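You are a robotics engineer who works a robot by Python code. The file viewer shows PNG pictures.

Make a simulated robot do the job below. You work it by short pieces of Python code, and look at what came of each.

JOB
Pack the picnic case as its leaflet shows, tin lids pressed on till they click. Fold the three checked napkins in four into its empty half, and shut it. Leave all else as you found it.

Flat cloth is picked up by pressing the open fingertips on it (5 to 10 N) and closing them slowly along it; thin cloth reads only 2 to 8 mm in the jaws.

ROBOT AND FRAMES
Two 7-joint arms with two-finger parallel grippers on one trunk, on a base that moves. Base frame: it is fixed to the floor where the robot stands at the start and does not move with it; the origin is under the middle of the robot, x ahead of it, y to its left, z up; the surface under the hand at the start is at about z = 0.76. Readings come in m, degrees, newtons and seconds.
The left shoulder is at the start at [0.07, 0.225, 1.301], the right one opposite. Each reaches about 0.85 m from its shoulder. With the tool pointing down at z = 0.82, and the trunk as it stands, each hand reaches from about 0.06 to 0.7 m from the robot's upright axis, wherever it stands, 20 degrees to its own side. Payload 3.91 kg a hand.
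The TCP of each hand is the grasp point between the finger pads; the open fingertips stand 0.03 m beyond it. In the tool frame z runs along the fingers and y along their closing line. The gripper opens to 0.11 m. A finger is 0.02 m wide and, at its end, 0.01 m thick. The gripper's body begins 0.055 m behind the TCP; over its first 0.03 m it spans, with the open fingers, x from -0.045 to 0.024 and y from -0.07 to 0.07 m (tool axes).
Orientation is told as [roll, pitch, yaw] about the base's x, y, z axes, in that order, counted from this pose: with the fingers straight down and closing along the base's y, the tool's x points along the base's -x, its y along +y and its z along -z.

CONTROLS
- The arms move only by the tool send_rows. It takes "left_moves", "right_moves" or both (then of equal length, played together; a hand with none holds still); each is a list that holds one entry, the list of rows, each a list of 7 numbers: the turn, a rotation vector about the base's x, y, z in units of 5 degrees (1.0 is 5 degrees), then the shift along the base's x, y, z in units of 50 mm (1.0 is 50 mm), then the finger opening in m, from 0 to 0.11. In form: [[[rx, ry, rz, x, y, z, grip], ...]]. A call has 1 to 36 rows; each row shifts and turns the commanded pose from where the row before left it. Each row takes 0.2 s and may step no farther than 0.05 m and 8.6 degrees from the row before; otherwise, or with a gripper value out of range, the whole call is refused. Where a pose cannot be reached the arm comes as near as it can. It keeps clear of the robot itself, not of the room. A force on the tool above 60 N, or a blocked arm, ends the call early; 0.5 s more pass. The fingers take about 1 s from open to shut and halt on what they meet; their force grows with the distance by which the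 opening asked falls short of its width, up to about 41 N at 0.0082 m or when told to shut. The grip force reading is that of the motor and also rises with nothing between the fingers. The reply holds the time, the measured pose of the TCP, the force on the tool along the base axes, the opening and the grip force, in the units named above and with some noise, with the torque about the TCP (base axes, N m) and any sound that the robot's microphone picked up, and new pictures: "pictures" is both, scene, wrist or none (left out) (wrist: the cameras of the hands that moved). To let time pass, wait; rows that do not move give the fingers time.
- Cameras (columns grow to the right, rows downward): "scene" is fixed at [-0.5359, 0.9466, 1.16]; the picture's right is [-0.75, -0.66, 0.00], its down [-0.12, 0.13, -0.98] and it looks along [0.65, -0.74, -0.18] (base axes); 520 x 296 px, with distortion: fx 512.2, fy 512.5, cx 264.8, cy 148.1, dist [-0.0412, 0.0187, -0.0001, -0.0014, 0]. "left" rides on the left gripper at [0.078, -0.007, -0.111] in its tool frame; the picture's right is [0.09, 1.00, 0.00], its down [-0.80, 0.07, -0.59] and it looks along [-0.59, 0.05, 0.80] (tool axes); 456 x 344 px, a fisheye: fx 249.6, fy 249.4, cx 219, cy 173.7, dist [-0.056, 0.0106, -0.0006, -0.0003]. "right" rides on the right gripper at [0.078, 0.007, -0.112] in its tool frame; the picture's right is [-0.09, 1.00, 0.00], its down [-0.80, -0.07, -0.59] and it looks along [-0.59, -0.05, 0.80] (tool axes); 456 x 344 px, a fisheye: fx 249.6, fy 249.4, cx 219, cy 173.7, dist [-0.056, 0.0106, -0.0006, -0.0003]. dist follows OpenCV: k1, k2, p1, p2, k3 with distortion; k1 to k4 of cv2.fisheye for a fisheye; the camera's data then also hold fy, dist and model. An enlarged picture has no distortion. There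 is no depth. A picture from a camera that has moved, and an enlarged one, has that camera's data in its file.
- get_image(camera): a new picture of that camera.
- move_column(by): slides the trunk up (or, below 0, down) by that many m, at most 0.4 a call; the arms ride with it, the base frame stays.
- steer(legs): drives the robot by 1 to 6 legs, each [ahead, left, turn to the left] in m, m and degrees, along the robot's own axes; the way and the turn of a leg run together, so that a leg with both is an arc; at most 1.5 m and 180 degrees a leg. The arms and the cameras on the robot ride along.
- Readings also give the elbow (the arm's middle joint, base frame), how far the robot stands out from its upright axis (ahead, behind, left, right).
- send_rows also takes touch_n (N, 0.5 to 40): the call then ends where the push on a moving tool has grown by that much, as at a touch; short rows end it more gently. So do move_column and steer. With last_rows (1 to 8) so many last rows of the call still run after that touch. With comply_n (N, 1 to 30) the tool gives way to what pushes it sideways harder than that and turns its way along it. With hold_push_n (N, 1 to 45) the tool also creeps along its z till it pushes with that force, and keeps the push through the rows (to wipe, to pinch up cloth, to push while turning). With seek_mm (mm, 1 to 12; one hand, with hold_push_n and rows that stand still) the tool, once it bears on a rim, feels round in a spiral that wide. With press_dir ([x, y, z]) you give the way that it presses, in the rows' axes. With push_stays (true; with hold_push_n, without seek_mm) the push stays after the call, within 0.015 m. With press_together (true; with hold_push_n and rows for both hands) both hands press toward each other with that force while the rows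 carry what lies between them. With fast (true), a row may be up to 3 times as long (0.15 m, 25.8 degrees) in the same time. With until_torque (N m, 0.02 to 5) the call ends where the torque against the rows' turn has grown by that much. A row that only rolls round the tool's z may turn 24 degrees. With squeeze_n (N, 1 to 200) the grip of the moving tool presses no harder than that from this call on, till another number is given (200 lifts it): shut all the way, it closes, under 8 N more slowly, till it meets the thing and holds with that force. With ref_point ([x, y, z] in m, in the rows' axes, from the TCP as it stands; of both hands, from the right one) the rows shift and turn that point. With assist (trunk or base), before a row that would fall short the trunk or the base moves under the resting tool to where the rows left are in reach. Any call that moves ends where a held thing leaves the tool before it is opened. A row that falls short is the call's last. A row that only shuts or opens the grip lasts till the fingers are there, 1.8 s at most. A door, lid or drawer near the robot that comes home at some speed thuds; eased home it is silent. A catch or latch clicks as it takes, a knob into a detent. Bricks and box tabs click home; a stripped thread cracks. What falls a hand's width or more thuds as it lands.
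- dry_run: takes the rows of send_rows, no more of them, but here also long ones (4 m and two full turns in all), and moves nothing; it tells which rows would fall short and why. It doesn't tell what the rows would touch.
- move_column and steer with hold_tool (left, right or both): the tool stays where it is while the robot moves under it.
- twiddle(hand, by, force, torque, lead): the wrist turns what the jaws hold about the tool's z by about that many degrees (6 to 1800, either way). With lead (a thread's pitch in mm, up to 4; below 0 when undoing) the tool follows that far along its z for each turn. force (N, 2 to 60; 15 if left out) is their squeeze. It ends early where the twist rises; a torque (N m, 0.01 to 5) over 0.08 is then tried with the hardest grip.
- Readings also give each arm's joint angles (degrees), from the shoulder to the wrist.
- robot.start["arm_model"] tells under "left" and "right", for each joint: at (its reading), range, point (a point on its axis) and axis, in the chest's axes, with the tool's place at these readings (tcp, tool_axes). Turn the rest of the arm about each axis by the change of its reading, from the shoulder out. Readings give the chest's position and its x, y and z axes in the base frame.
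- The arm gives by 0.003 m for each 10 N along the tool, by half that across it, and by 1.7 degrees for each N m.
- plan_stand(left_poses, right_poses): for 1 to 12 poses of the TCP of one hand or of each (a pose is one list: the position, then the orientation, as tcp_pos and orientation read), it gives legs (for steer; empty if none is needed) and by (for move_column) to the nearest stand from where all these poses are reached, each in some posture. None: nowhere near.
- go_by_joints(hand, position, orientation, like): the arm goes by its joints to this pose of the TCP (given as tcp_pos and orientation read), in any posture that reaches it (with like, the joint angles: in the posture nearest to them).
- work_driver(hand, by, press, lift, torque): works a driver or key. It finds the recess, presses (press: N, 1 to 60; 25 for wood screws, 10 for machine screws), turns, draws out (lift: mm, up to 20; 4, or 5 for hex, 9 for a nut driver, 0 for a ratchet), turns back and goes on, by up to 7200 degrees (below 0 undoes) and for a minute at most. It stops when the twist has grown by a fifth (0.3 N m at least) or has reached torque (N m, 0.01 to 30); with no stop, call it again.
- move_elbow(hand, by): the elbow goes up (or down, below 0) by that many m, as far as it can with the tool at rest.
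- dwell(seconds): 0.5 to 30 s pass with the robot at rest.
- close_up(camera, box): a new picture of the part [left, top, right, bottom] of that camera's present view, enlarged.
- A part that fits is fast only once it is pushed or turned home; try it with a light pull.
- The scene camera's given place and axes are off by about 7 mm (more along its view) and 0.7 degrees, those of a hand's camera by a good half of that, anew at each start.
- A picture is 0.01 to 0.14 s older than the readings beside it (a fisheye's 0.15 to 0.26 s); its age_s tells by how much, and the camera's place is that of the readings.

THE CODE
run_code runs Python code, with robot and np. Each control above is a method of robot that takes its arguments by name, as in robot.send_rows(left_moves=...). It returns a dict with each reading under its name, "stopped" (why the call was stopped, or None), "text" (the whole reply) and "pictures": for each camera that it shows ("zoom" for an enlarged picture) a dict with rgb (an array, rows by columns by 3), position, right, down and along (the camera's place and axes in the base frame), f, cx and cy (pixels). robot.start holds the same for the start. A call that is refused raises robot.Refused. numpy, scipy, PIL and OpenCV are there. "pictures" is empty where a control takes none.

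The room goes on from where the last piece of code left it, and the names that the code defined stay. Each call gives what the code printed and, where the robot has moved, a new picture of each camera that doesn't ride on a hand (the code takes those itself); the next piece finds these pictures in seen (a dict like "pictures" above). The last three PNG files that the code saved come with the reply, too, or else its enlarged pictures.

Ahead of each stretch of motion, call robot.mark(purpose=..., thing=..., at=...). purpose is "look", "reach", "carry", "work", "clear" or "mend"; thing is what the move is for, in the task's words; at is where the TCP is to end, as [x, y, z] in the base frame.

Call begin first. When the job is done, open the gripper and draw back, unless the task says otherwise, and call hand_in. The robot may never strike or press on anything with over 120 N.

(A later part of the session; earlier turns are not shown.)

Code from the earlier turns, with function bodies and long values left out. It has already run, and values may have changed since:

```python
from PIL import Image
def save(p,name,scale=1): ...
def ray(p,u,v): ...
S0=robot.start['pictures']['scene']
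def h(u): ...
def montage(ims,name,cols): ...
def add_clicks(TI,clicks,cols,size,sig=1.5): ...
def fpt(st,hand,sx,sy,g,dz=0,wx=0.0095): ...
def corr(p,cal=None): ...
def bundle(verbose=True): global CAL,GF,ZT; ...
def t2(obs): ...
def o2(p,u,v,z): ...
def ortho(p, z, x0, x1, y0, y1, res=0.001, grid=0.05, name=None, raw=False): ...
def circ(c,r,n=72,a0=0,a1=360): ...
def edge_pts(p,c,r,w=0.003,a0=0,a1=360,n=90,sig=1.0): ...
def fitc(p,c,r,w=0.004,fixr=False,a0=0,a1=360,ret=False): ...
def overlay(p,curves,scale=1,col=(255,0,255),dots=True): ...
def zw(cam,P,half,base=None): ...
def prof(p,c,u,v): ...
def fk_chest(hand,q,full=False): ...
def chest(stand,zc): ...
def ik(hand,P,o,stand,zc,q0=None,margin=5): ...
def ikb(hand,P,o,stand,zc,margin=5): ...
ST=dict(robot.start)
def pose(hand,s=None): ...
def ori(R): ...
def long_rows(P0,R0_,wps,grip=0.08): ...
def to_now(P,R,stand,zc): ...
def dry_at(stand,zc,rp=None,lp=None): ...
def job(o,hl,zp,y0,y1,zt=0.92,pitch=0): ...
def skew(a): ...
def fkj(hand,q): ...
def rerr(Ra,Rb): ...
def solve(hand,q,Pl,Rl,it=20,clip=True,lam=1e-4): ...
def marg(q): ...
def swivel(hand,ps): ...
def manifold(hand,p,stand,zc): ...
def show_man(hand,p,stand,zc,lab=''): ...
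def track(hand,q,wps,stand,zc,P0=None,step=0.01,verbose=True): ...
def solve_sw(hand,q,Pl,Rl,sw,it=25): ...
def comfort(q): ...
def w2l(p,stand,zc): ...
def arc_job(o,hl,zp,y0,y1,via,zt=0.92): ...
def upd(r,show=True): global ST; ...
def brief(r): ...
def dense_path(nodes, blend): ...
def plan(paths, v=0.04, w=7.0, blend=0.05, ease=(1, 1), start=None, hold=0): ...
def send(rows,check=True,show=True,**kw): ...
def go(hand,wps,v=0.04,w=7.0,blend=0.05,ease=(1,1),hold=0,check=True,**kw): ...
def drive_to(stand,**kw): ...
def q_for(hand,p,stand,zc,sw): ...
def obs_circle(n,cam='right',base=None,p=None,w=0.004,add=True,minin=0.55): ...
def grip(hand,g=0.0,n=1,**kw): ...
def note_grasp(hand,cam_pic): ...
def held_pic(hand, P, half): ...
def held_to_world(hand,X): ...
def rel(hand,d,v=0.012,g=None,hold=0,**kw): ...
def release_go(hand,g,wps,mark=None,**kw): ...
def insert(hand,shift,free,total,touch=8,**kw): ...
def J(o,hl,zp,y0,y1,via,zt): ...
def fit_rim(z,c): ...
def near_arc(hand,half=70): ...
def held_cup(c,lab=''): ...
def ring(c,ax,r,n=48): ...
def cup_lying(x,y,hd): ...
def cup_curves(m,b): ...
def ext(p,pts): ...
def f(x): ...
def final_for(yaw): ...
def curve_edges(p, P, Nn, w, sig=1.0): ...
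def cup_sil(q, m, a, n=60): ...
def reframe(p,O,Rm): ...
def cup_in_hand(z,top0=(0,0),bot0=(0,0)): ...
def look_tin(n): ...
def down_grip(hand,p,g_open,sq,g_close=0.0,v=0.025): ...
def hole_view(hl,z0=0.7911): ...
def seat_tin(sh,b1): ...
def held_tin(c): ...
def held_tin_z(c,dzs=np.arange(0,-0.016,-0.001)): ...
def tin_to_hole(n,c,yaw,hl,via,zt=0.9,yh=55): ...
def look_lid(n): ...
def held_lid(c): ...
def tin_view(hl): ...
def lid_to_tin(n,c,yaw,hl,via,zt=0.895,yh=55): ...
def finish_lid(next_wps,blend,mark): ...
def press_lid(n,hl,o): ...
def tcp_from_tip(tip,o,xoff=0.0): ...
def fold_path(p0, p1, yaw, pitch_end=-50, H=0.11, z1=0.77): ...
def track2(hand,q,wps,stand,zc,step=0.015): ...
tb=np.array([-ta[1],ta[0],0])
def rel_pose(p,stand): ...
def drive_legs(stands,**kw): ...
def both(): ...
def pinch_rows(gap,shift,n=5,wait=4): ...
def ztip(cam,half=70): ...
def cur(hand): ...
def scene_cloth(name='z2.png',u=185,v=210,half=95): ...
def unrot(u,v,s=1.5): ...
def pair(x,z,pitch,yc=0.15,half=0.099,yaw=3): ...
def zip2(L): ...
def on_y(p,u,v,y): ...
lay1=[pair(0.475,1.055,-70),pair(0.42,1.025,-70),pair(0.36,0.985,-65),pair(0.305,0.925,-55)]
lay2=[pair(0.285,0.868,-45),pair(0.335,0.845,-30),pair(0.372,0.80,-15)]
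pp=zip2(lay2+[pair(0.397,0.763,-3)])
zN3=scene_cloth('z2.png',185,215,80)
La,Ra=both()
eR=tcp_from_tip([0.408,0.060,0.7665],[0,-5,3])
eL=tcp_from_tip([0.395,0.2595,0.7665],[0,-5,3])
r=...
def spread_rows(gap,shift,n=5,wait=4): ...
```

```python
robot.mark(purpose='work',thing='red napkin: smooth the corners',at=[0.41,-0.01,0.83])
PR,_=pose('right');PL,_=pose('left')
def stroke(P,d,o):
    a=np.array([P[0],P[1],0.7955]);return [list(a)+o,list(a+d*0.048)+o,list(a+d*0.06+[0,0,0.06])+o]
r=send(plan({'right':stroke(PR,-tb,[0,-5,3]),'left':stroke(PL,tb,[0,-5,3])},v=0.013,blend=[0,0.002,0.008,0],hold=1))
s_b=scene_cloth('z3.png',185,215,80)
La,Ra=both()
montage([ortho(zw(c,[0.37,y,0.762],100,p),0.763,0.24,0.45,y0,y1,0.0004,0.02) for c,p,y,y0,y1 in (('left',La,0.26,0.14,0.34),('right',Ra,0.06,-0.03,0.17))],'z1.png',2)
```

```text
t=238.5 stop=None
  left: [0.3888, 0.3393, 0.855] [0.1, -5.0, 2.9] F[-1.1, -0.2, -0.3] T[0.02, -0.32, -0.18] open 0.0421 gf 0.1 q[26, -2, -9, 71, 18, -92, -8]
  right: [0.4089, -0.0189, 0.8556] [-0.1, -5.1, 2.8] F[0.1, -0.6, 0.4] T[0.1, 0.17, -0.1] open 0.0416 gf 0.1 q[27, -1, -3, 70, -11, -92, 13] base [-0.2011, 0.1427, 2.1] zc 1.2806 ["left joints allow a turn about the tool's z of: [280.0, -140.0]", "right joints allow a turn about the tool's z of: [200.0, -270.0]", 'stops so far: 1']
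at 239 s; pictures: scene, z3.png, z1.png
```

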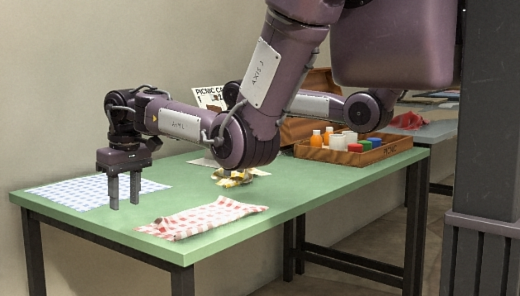

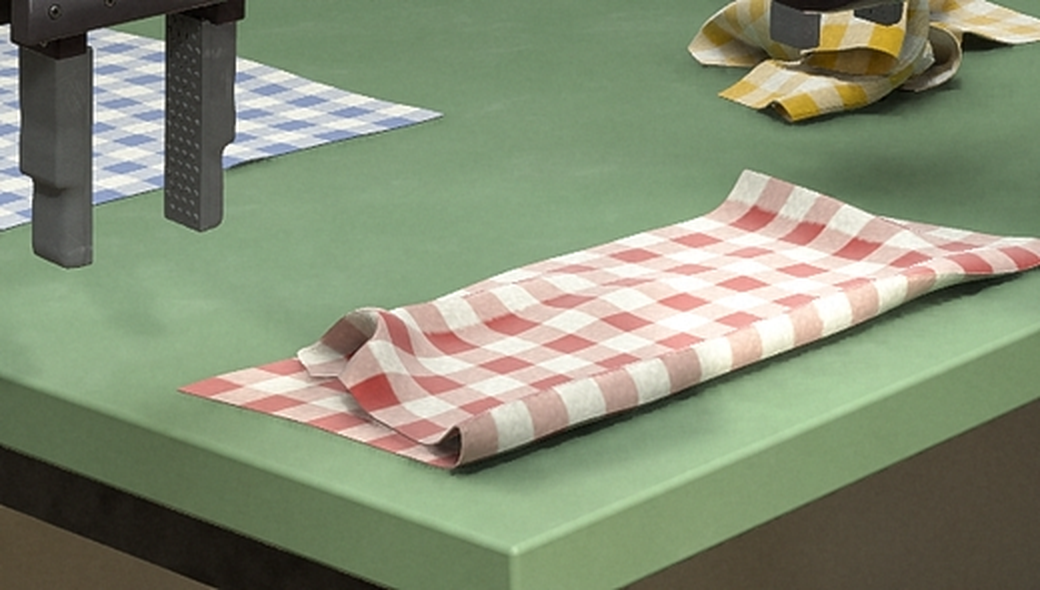

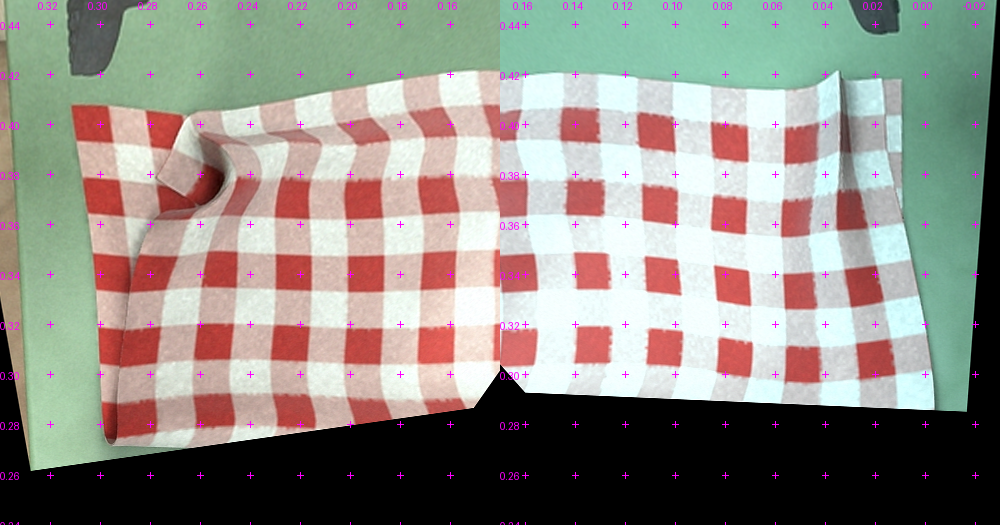

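```python
zl=zw('left',[0.385,0.27,0.77],32,La);s1=zw('scene',[0.385,0.27,0.77],43,S0);zr=zw('right',[0.385,0.27,0.77],22,Ra)
save(zl,'z1.png',2);save(s1,'z2.png',2);save(zr,'z3.png',1)
```

```text
at 239 s; pictures: z1.png, z2.png, z3.png
```

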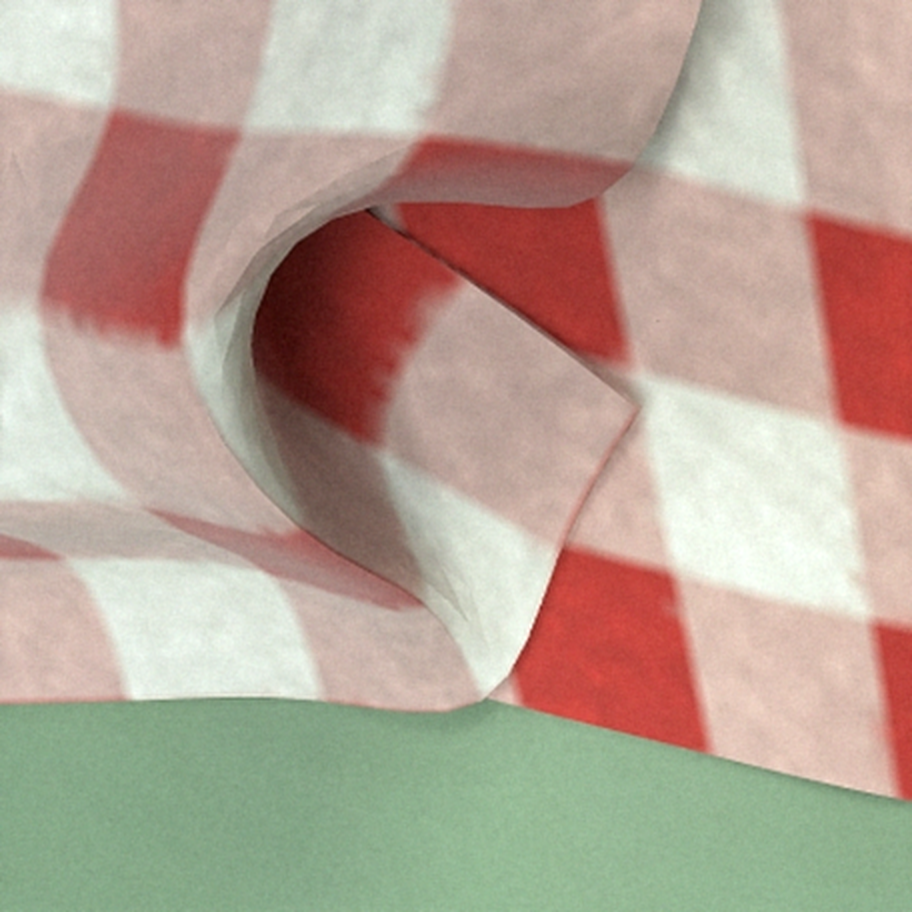

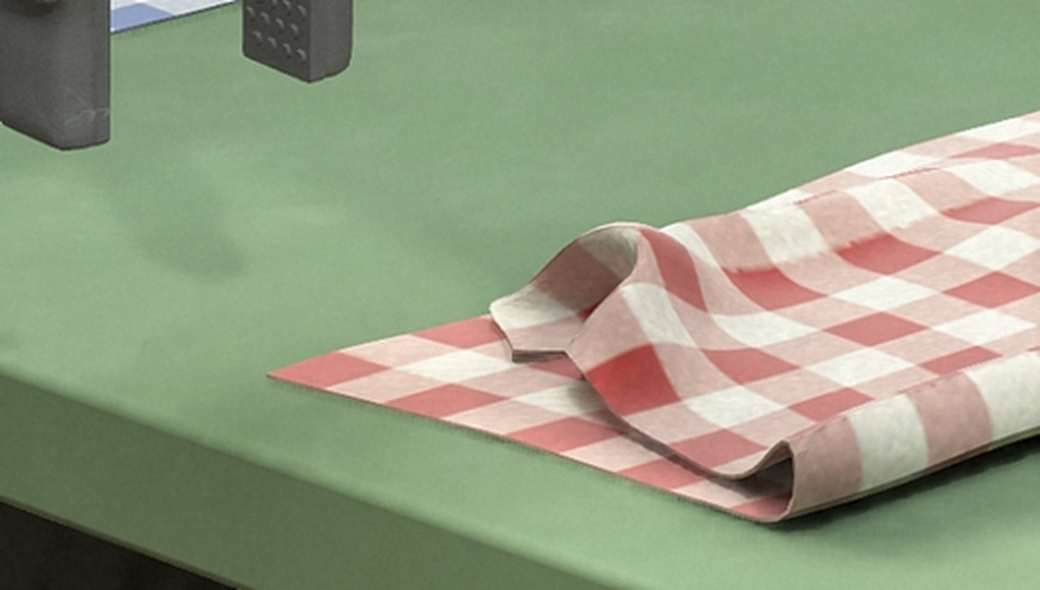

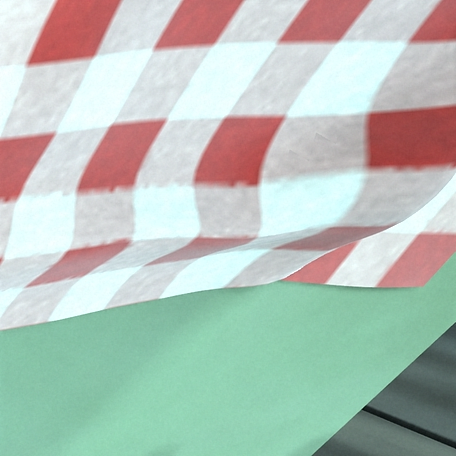

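```python
cF=t2([(zl,640,405),(s1,514,358)]);print(cF, t2([(zl,490,697),(s1,490,305)]),o2(zl,640,405,0.763),o2(zl,500,420,0.764))
d=np.array([0.56,0.83,0]);yawS=-34
fo=np.array(list(o2(zl,520,440,0.764)[:2])+[0]);print('outer finger',fo)
cen=fo-d*0.03
robot.mark(purpose='mend',thing='red napkin: curled corner',at=[float(cen[0]),float(cen[1]),0.793])
wps=[[cen[0],cen[1],0.83,0,0,yawS,0.05],[cen[0],cen[1],0.797,0,0,yawS,0.05]]
track('left',ST['left_joint angles'],[w[:6] for w in wps],ST['robot x, y, heading'],ST['chest position'][2])
r=go('left',wps,v=0.022,blend=0.015,hold=1)
save(ztip('left',70),'z1.png',2)
```

```text
(array([0.3794, 0.2776, 0.7616]), array([0.0002, 0.0002])) (array([0.4036, 0.2649, 0.7631]), array([0.0002, 0.0002])) [0.3789 0.2781 0.763 ] [0.3811 0.2681 0.764 ]
outer finger [0.3824 0.2694 0.    ]
[  0.37   0.24   0.83   0.     0.   -34.  ] err 0 marg 15 sw -0 [ 27.  -8. -15.  64.   4. -92. -23.] [0.02 0.33 1.03]
[  0.37   0.24   0.8    0.     0.   -34.  ] err 0 marg 15 sw -1 [ 28.  -8. -15.  58.   4. -87. -23.] [0.02 0.33 1.03]
t=240.6 stop=None
  left: [0.3654, 0.244, 0.797] [0.1, -0.1, -34.1] F[0.1, -0.3, 0.0] T[0.03, 0.02, 0.11] open 0.0489 gf 0.0 q[26, -8, -15, 60, 3, -87, -23]
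  right: [0.409, -0.0191, 0.8556] [-0.1, -5.1, 2.8] F[0.1, -0.5, 0.4] T[0.09, 0.16, -0.11] open 0.0416 gf 0.0 q[27, -1, -3, 70, -11, -92, 13] base [-0.2011, 0.1427, 2.1] zc 1.2806 ["left joints allow a turn about the tool's z of: [290.0, -40.0]", 'stops so far: 1']
at 241 s; pictures: scene, z1.png
```

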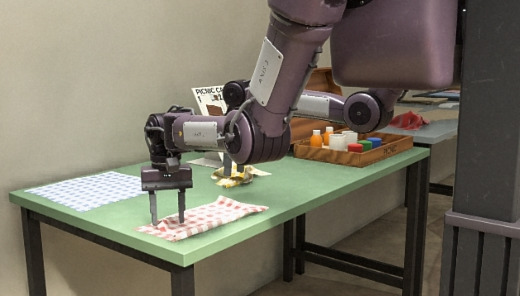

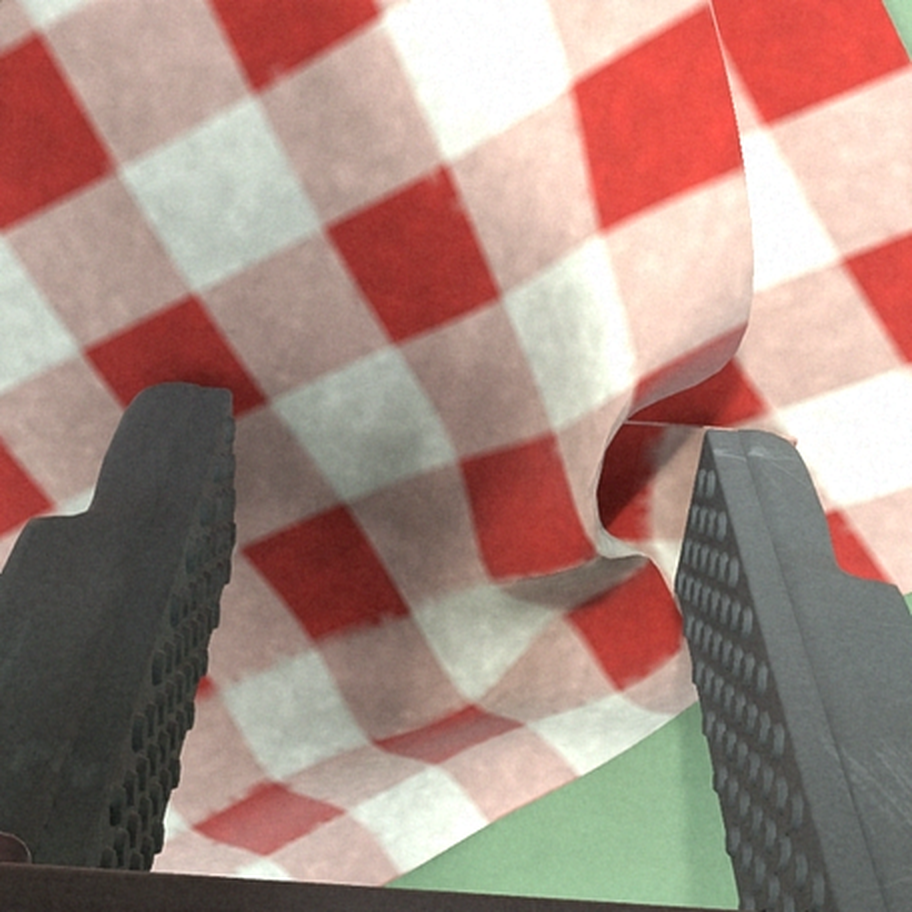

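```python
g0=0.05;n=5
rows=[[0,0,0,0,0,-0.004/.05,g0]]+[[0,0,0,0,0,0,g0]]*3+[[0,0,0,d[0]*0.0185/n/.05,d[1]*0.0185/n/.05,0,g0+0.037*k/n] for k in range(1,n+1)]+[[0,0,0,0,0,0,g0+0.037]]*2
send({'left':[[float(a) for a in r] for r in rows]},check=False,hold_push_n=8)
save(ztip('left',90),'z1.png',2)
s_b=scene_cloth('z3.png',185,215,80)
```

```text
t=243.1 stop=None
  left: [0.3761, 0.2586, 0.7916] [0.2, -0.4, -34.1] F[-2.7, -2.2, 8.2] T[-0.01, -0.27, -0.06] open 0.0874 gf 0.1 q[28, -7, -13, 57, 2, -85, -24]
  right: [0.4087, -0.0197, 0.8555] [-0.1, -5.1, 2.8] F[-0.4, -0.8, 0.2] T[0.11, 0.07, -0.09] open 0.0416 gf 0.1 q[27, -1, -3, 70, -11, -92, 13] base [-0.2011, 0.1426, 2.1] zc 1.2806 ["left joints allow a turn about the tool's z of: [290.0, -50.0]", 'stops so far: 1']
at 243 s; pictures: scene, z1.png, z3.png
```

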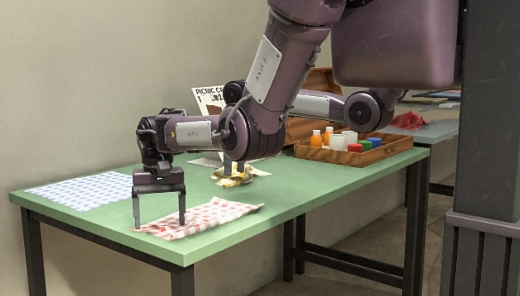

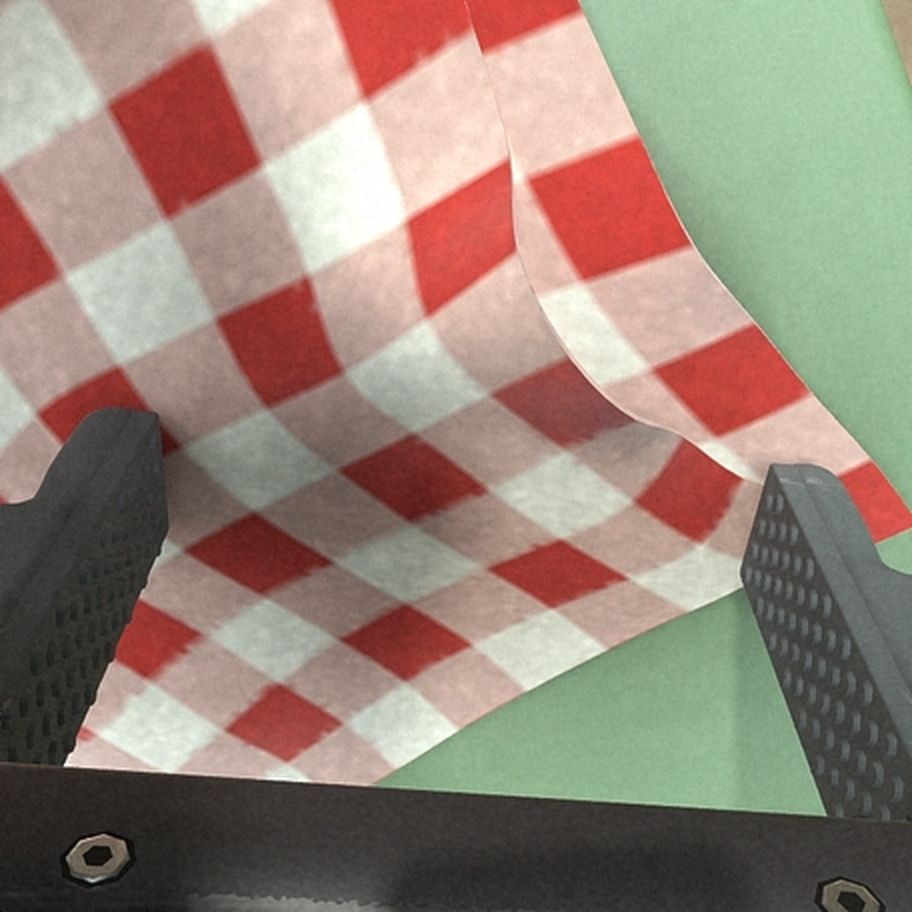

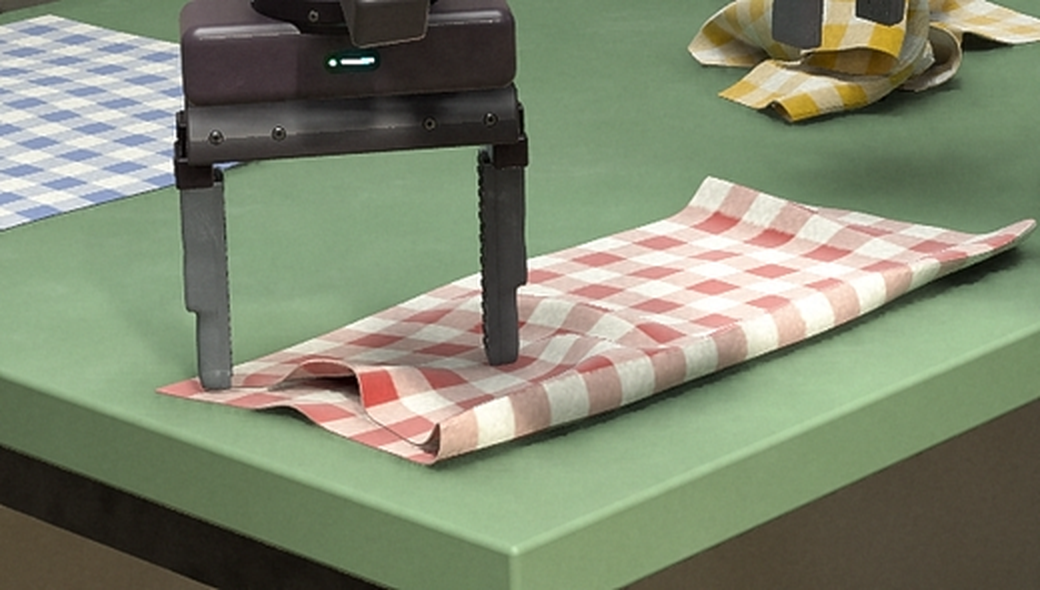

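```python
robot.mark(purpose='clear',thing='red napkin',at=[0.36,0.37,0.88])
P,_=pose('left')
go('left',[[P[0],P[1],0.84,0,0,-34],[0.36,0.37,0.88,0,-12,-5,0.05]],v=0.03,blend=0.03,hold=1)
s_b=scene_cloth('z3.png',185,215,80)
La,Ra=both()
montage([ortho(zw(c,[0.35,y,0.762],125,p),0.763,0.24,0.45,y0,y1,0.0004,0.02) for c,p,y,y0,y1 in (('left',La,0.24,0.12,0.34),('right',Ra,0.08,-0.03,0.19))],'z1.png',2)
ortho(s_b,0.763,0.22,0.47,-0.04,0.35,0.0004,0.02,name='z2.png')
```

```text
t=245.5 stop=None
  left: [0.3594, 0.3721, 0.8761] [-0.2, -11.6, -4.7] F[0.7, 0.0, -0.5] T[0.12, -0.05, 0.04] open 0.0494 gf 0.1 q[16, -1, -2, 88, 11, -92, -15]
  right: [0.4091, -0.019, 0.8555] [-0.1, -5.1, 2.8] F[-1.5, 1.1, 0.9] T[-0.1, -0.02, -0.21] open 0.0416 gf 0.1 q[27, -1, -3, 70, -11, -92, 13] base [-0.2011, 0.1426, 2.1] zc 1.2806 ["left joints allow a turn about the tool's z of: [240.0, -250.0]", 'stops so far: 1']
at 246 s; pictures: scene, z3.png, z1.png, z2.png
```

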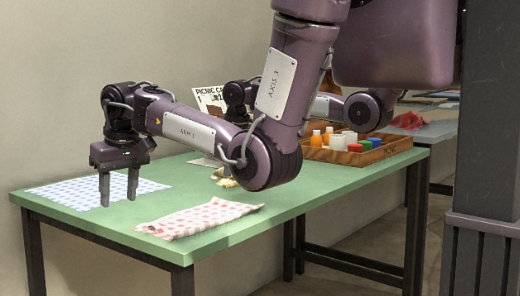

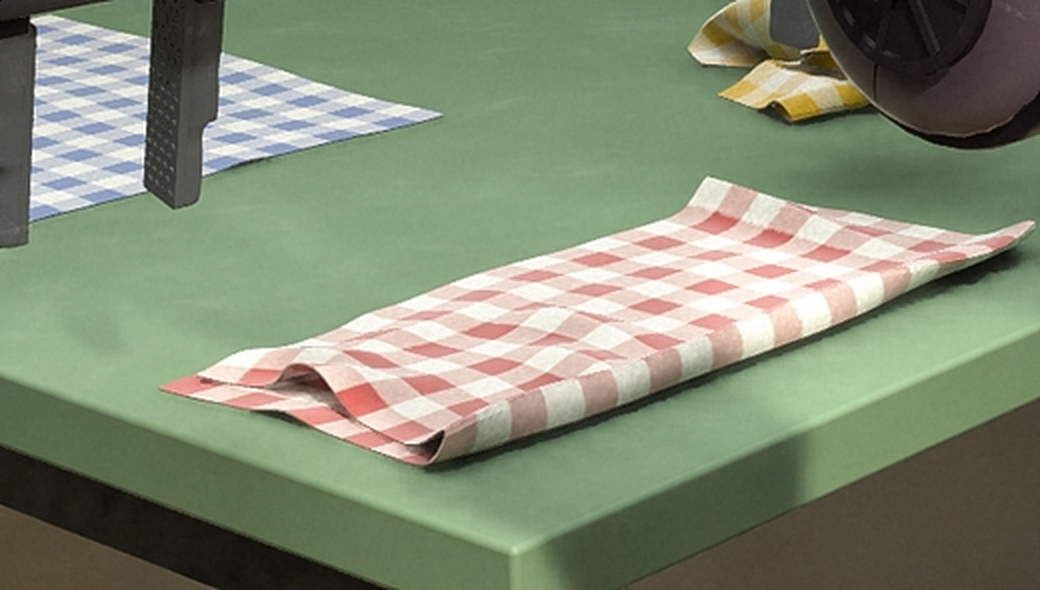

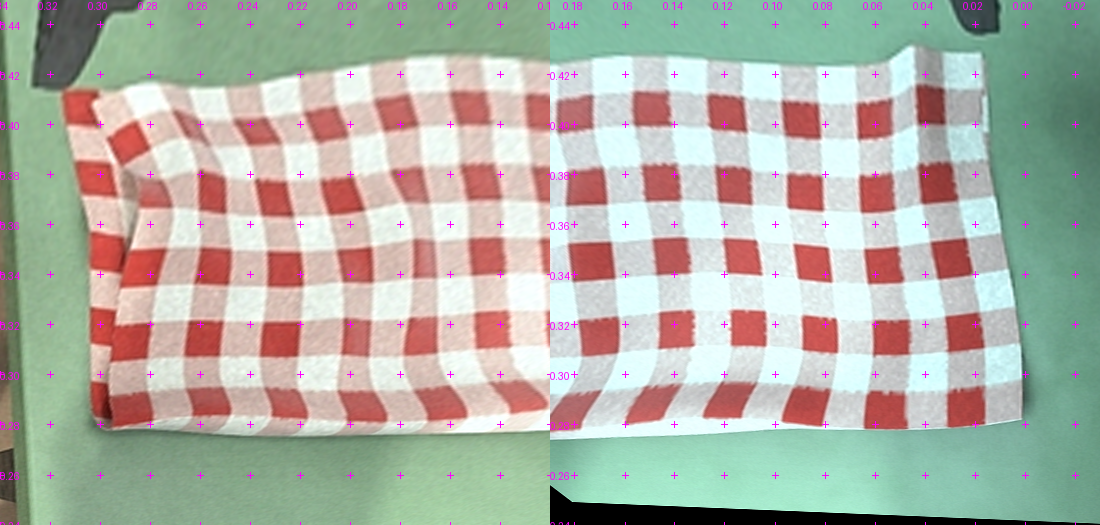

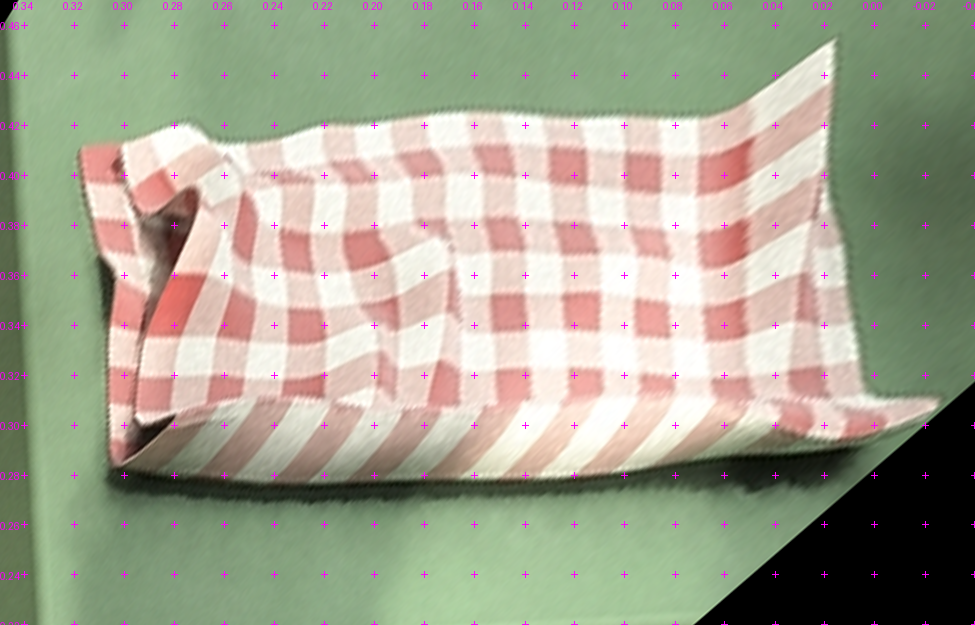

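```python
now=ST['robot x, y, heading'];zc3=ST['chest position'][2]
mid=[0.350,0.1565]
tgt=mid+[0.825,0,0,2]
q,e=q_for('right',tgt,now,zc3,85);print(q.round(0),e)
c,Rc=chest(now,zc3);q0=np.array(ST['right_joint angles']);ok=marg(q).min()>2
for s in np.linspace(0,1,9):
    qq=q0+(q-q0)*s;P,R,_,ps=fkj('right',qq);Pw=Rc@P+c;print('    ',Pw.round(3),ori(Rc@R).round(0),(Rc@ps[3]+c).round(2),qq[:2].round(0))
    ok&=Pw[2]>0.81
print(ok, dry_at(now,zc3,[tgt,mid+[0.79,0,0,2]])['text'])
track('right',q0,[tgt,mid+[0.79,0,0,2]],now,zc3)
```

```text
[ 61.  -2. -69.  35. -76. -33. 118.] 1.3013610733932904e-05
     [ 0.406 -0.017  0.861] [-0. -5.  3.] [ 0.03 -0.06  1.02] [27. -1.]
     [0.433 0.042 0.872] [ -1. -12.   6.] [ 0.05 -0.06  1.04] [31. -2.]
     [0.446 0.099 0.879] [ -1. -18.   8.] [ 0.07 -0.06  1.05] [36. -2.]
     [0.445 0.15  0.879] [  1. -21.  11.] [ 0.08 -0.05  1.06] [40. -2.]
     [0.432 0.188 0.872] [  4. -21.  12.] [ 0.1  -0.05  1.08] [44. -2.]
     [0.412 0.209 0.859] [  6. -18.  13.] [ 0.11 -0.04  1.09] [48. -2.]
     [0.389 0.21  0.844] [  6. -13.  12.] [ 0.12 -0.04  1.11] [53. -2.]
     [0.368 0.192 0.831] [ 4. -7.  8.] [ 0.13 -0.04  1.13] [57. -2.]
     [0.35  0.156 0.825] [-0. -0.  2.] [ 0.14 -0.04  1.14] [61. -2.]
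True every row is in reach
[0.35 0.16 0.82 0.   0.   2.  ] err 0 marg 11 sw 0 [ 28. -12. -21.  61.  -3. -91.  27.] [ 0.03 -0.    1.03]
[0.35 0.16 0.79 0.   0.   2.  ] err 0 marg 11 sw 1 [ 28. -12. -21.  54.  -3. -85.  27.] [ 0.03 -0.    1.03]
at 246 s; pictures: scene
```

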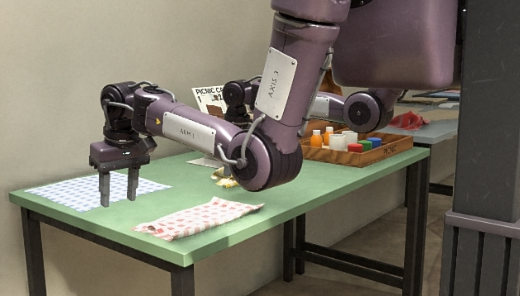

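```python
SHOW=['right']
robot.mark(purpose='reach',thing='red napkin',at=mid+[0.792])
upd(robot.go_by_joints(hand='right',position=tgt[:3],orientation=tgt[3:],like=[float(a) for a in q]))
rows=plan({'right':[mid+[0.7945,0,0,2,0.056]]},v=0.014,hold=1)
for r_ in rows['right']: r_[6]=0.056
send(rows)
save(ztip('right',90),'z3.png',1)
robot.mark(purpose='work',thing='red napkin: second fold',at=mid+[0.792])
send({'right':pinch_rows(0.056,[0,0],n=7)},check=False,hold_push_n=8)
save(ztip('right',90),'z1.png',2)
s_b=scene_cloth('z2.png',200,215,80)
```

```text
t=248.9 stop=None
  right: [0.3499, 0.1561, 0.8244] [-0.1, 0.2, 1.8] F[-1.7, 2.3, 0.2] T[-0.33, -0.17, -0.19] open 0.0416 gf 0.1 q[61, -2, -68, 37, -78, -35, 120] base [-0.2011, 0.1427, 2.1] zc 1.2804 ['stops so far: 1']
t=250.0 stop=None
  right: [0.3503, 0.1563, 0.7948] [0.1, 0.0, 2.3] F[-0.8, -0.4, 1.4] T[0.21, -0.02, -0.12] open 0.0556 gf 0.2 q[59, -4, -69, 32, -72, -34, 114] base [-0.2011, 0.1427, 2.1] zc 1.2804 ["right joints allow a turn about the tool's z of: [130.0, -340.0]", 'stops so far: 1']
t=254.7 stop=None
  right: [0.351, 0.1581, 0.7917] [0.1, -0.3, 2.4] F[-2.5, -0.9, 7.9] T[0.26, -0.19, -0.11] open 0.0088 gf 41.1 q[59, -5, -69, 30, -70, -34, 113] base [-0.2011, 0.1427, 2.1] zc 1.2804 ["right joints allow a turn about the tool's z of: [130.0, -340.0]", 'stops so far: 1']
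at 255 s; pictures: scene, z3.png, z1.png, z2.png
```

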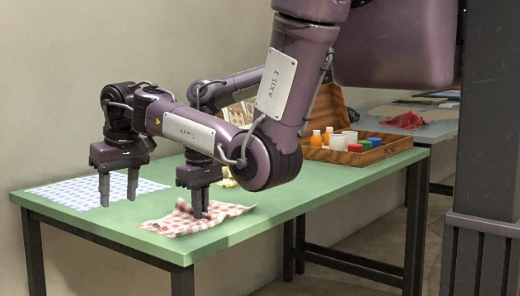

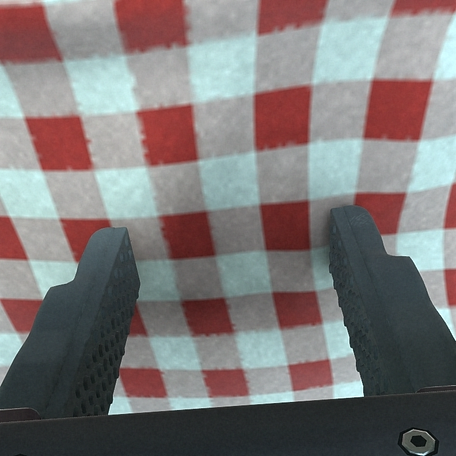

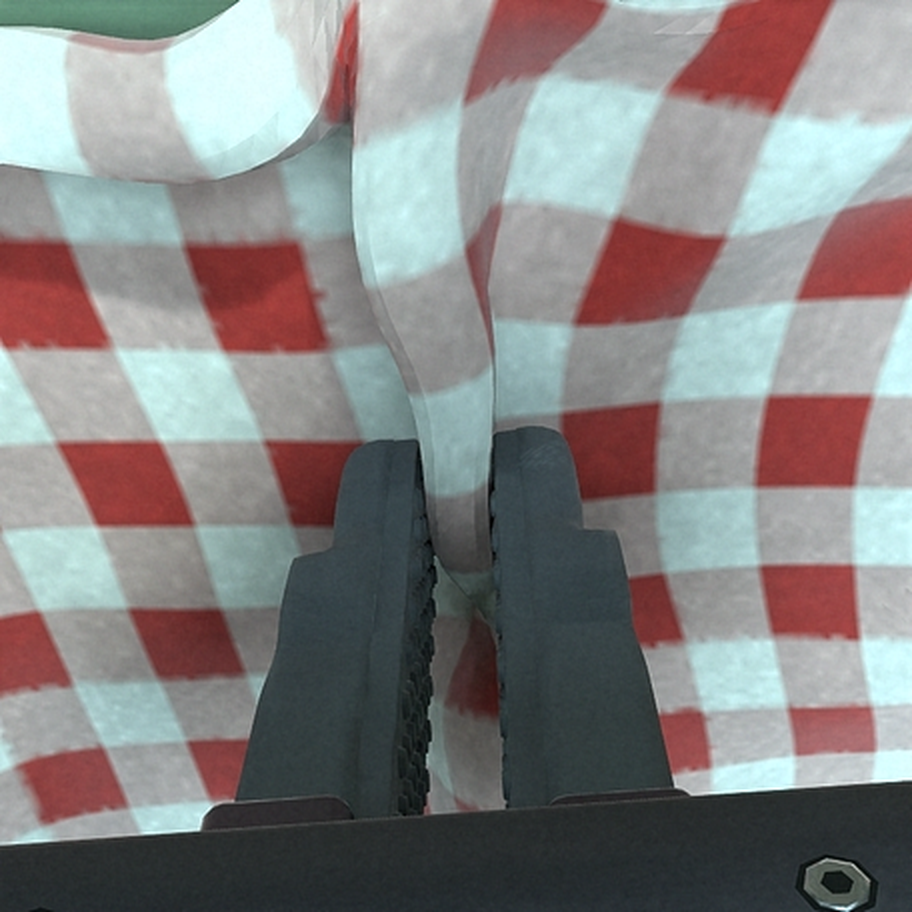

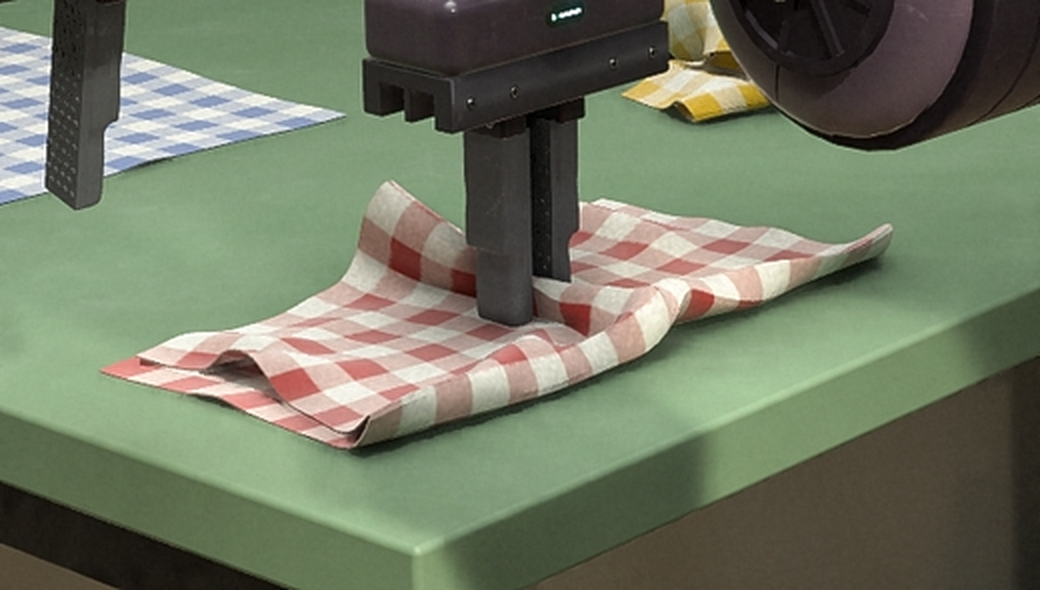

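```python
robot.mark(purpose='carry',thing='red napkin',at=[0.37,-0.88,0.81])
upd(robot.move_column(by=0.15))
s_b=scene_cloth('z2.png',200,190,80)
La,Ra=both()
montage([Image.fromarray(La['rgb']),Image.fromarray(Ra['rgb'])],'z3.png',2)
```

```text
t=257.0 stop=None
  right: [0.3507, 0.1573, 0.9365] [0.1, -0.2, 2.4] F[0.9, -0.5, 0.2] T[-0.13, 0.05, -0.15] open 0.0083 gf 41.0 q[59, -4, -70, 30, -70, -34, 113] base [-0.2011, 0.1427, 2.1] zc 1.4302 ['stops so far: 1']
at 258 s; pictures: scene, z2.png, z3.png
```

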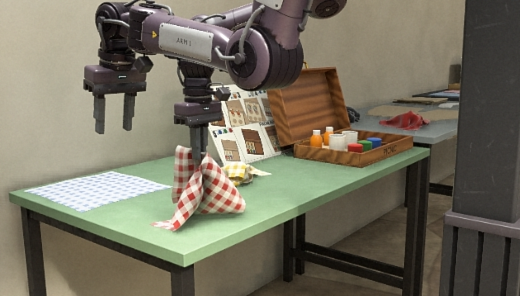

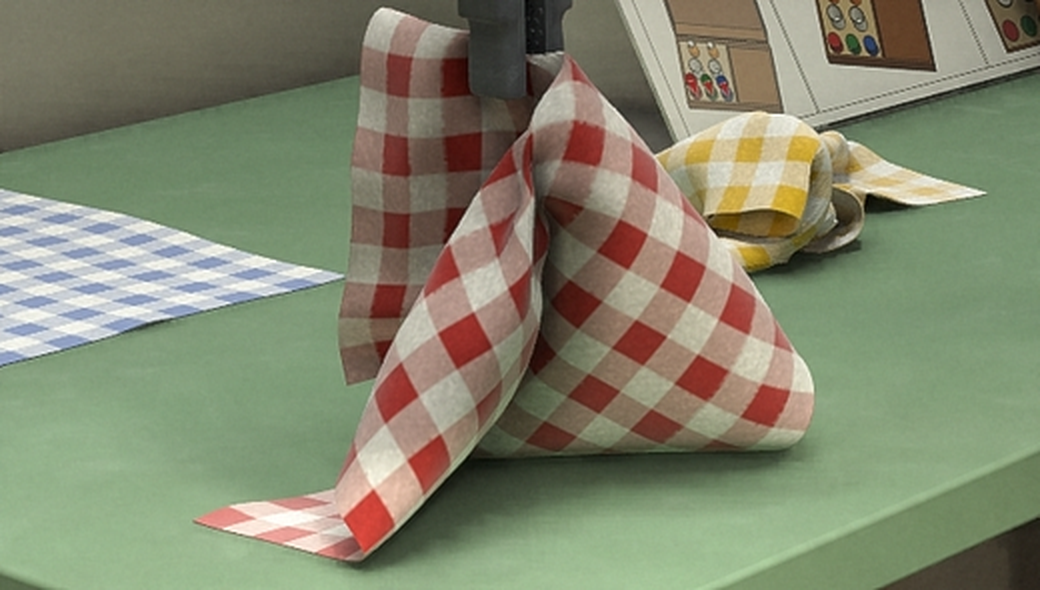

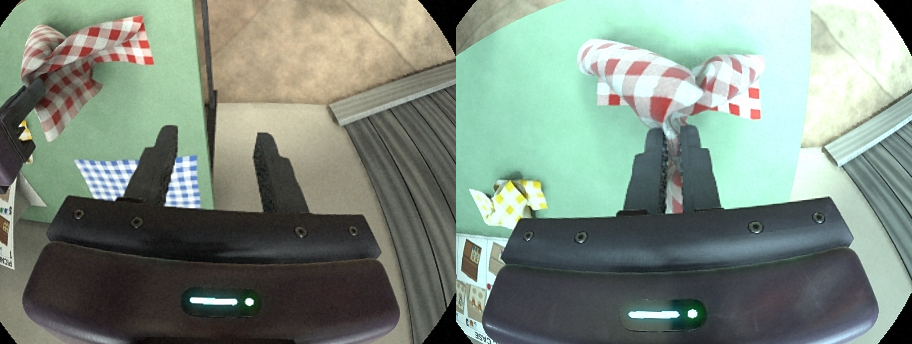

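```python
P,R=pose('right');tip=P+R[:,2]*0.02
a=zw('right',tip,45,Ra);b=zw('left',tip,30,La);c=zw('scene',tip,43,S0)
montage([Image.fromarray(a['rgb']),Image.fromarray(b['rgb']),Image.fromarray(c['rgb'])],'z1.png',3)
a=zw('right',[0.33,0.16,0.77],110,Ra);save(a,'z2.png',2);RH1=a
b=zw('left',[0.33,0.2,0.78],80,La);save(b,'z3.png',2);LH1=b
```

```text
at 258 s; pictures: z1.png, z2.png, z3.png
```

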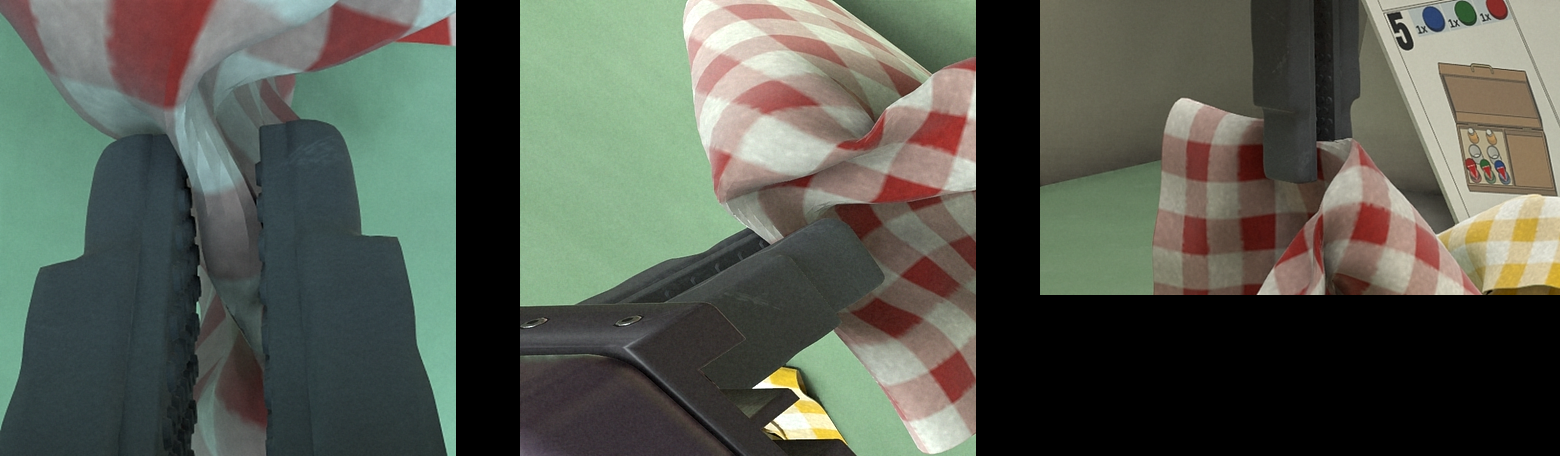

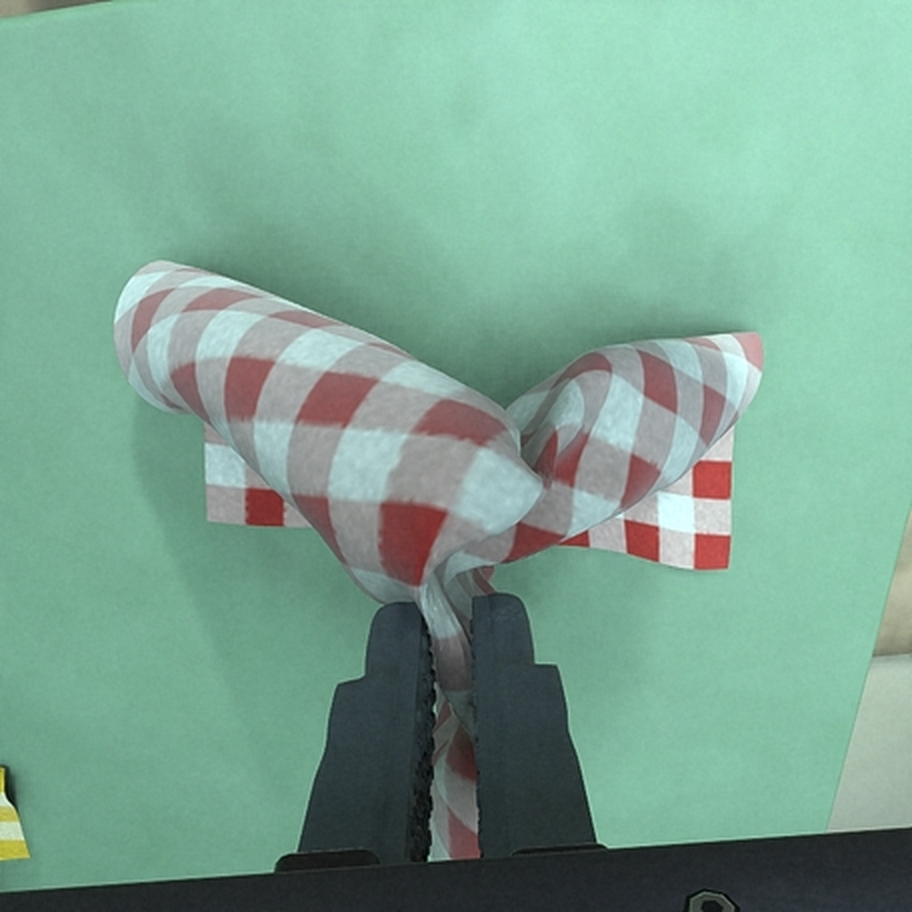

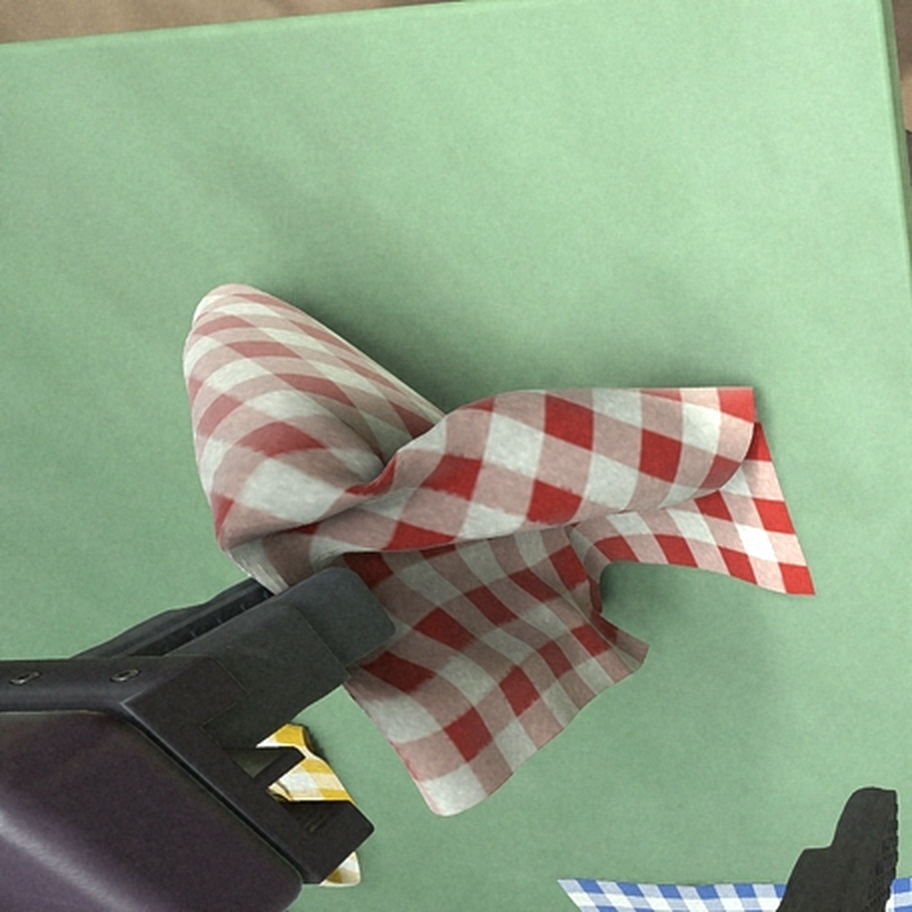

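```python
print(o2(RH1,727,569,0.761),o2(RH1,207,521,0.761),o2(RH1,150,262,0.79),o2(RH1,760,333,0.765))
robot.mark(purpose='mend',thing='red napkin: lower layer fell open',at=[0.23,0.157,0.82])
wps=[tcp_from_tip([0.275,0.157,0.895],[0,-25,2]),tcp_from_tip([0.25,0.157,0.83],[0,-45,2])]
go('right',wps,v=0.02,w=5,blend=0.04,hold=2)
s_b=scene_cloth('z2.png',200,210,80)
La,Ra=both()
b=zw('left',[0.31,0.17,0.77],85,La);save(b,'z3.png',2);LH1=b
ortho(b,0.761,0.18,0.48,0.0,0.33,0.0004,0.02,name='z1.png')
```

```text
[0.4058 0.2663 0.761 ] [0.3741 0.0606 0.761 ] [0.2877 0.0741 0.79  ] [0.3198 0.262  0.765 ]
t=261.1 stop=None
  right: [0.2284, 0.1558, 0.8523] [0.0, -44.6, 1.7] F[-1.7, 3.3, 0.8] T[-0.27, 0.04, -0.37] open 0.0083 gf 41.0 q[52, 10, -125, 77, 0, -65, 125] base [-0.2011, 0.1426, 2.1] zc 1.4301 ["right joints allow a turn about the tool's z of: [170.0, -350.0]", 'stops so far: 1']
at 261 s; pictures: scene, z2.png, z3.png, z1.png
```

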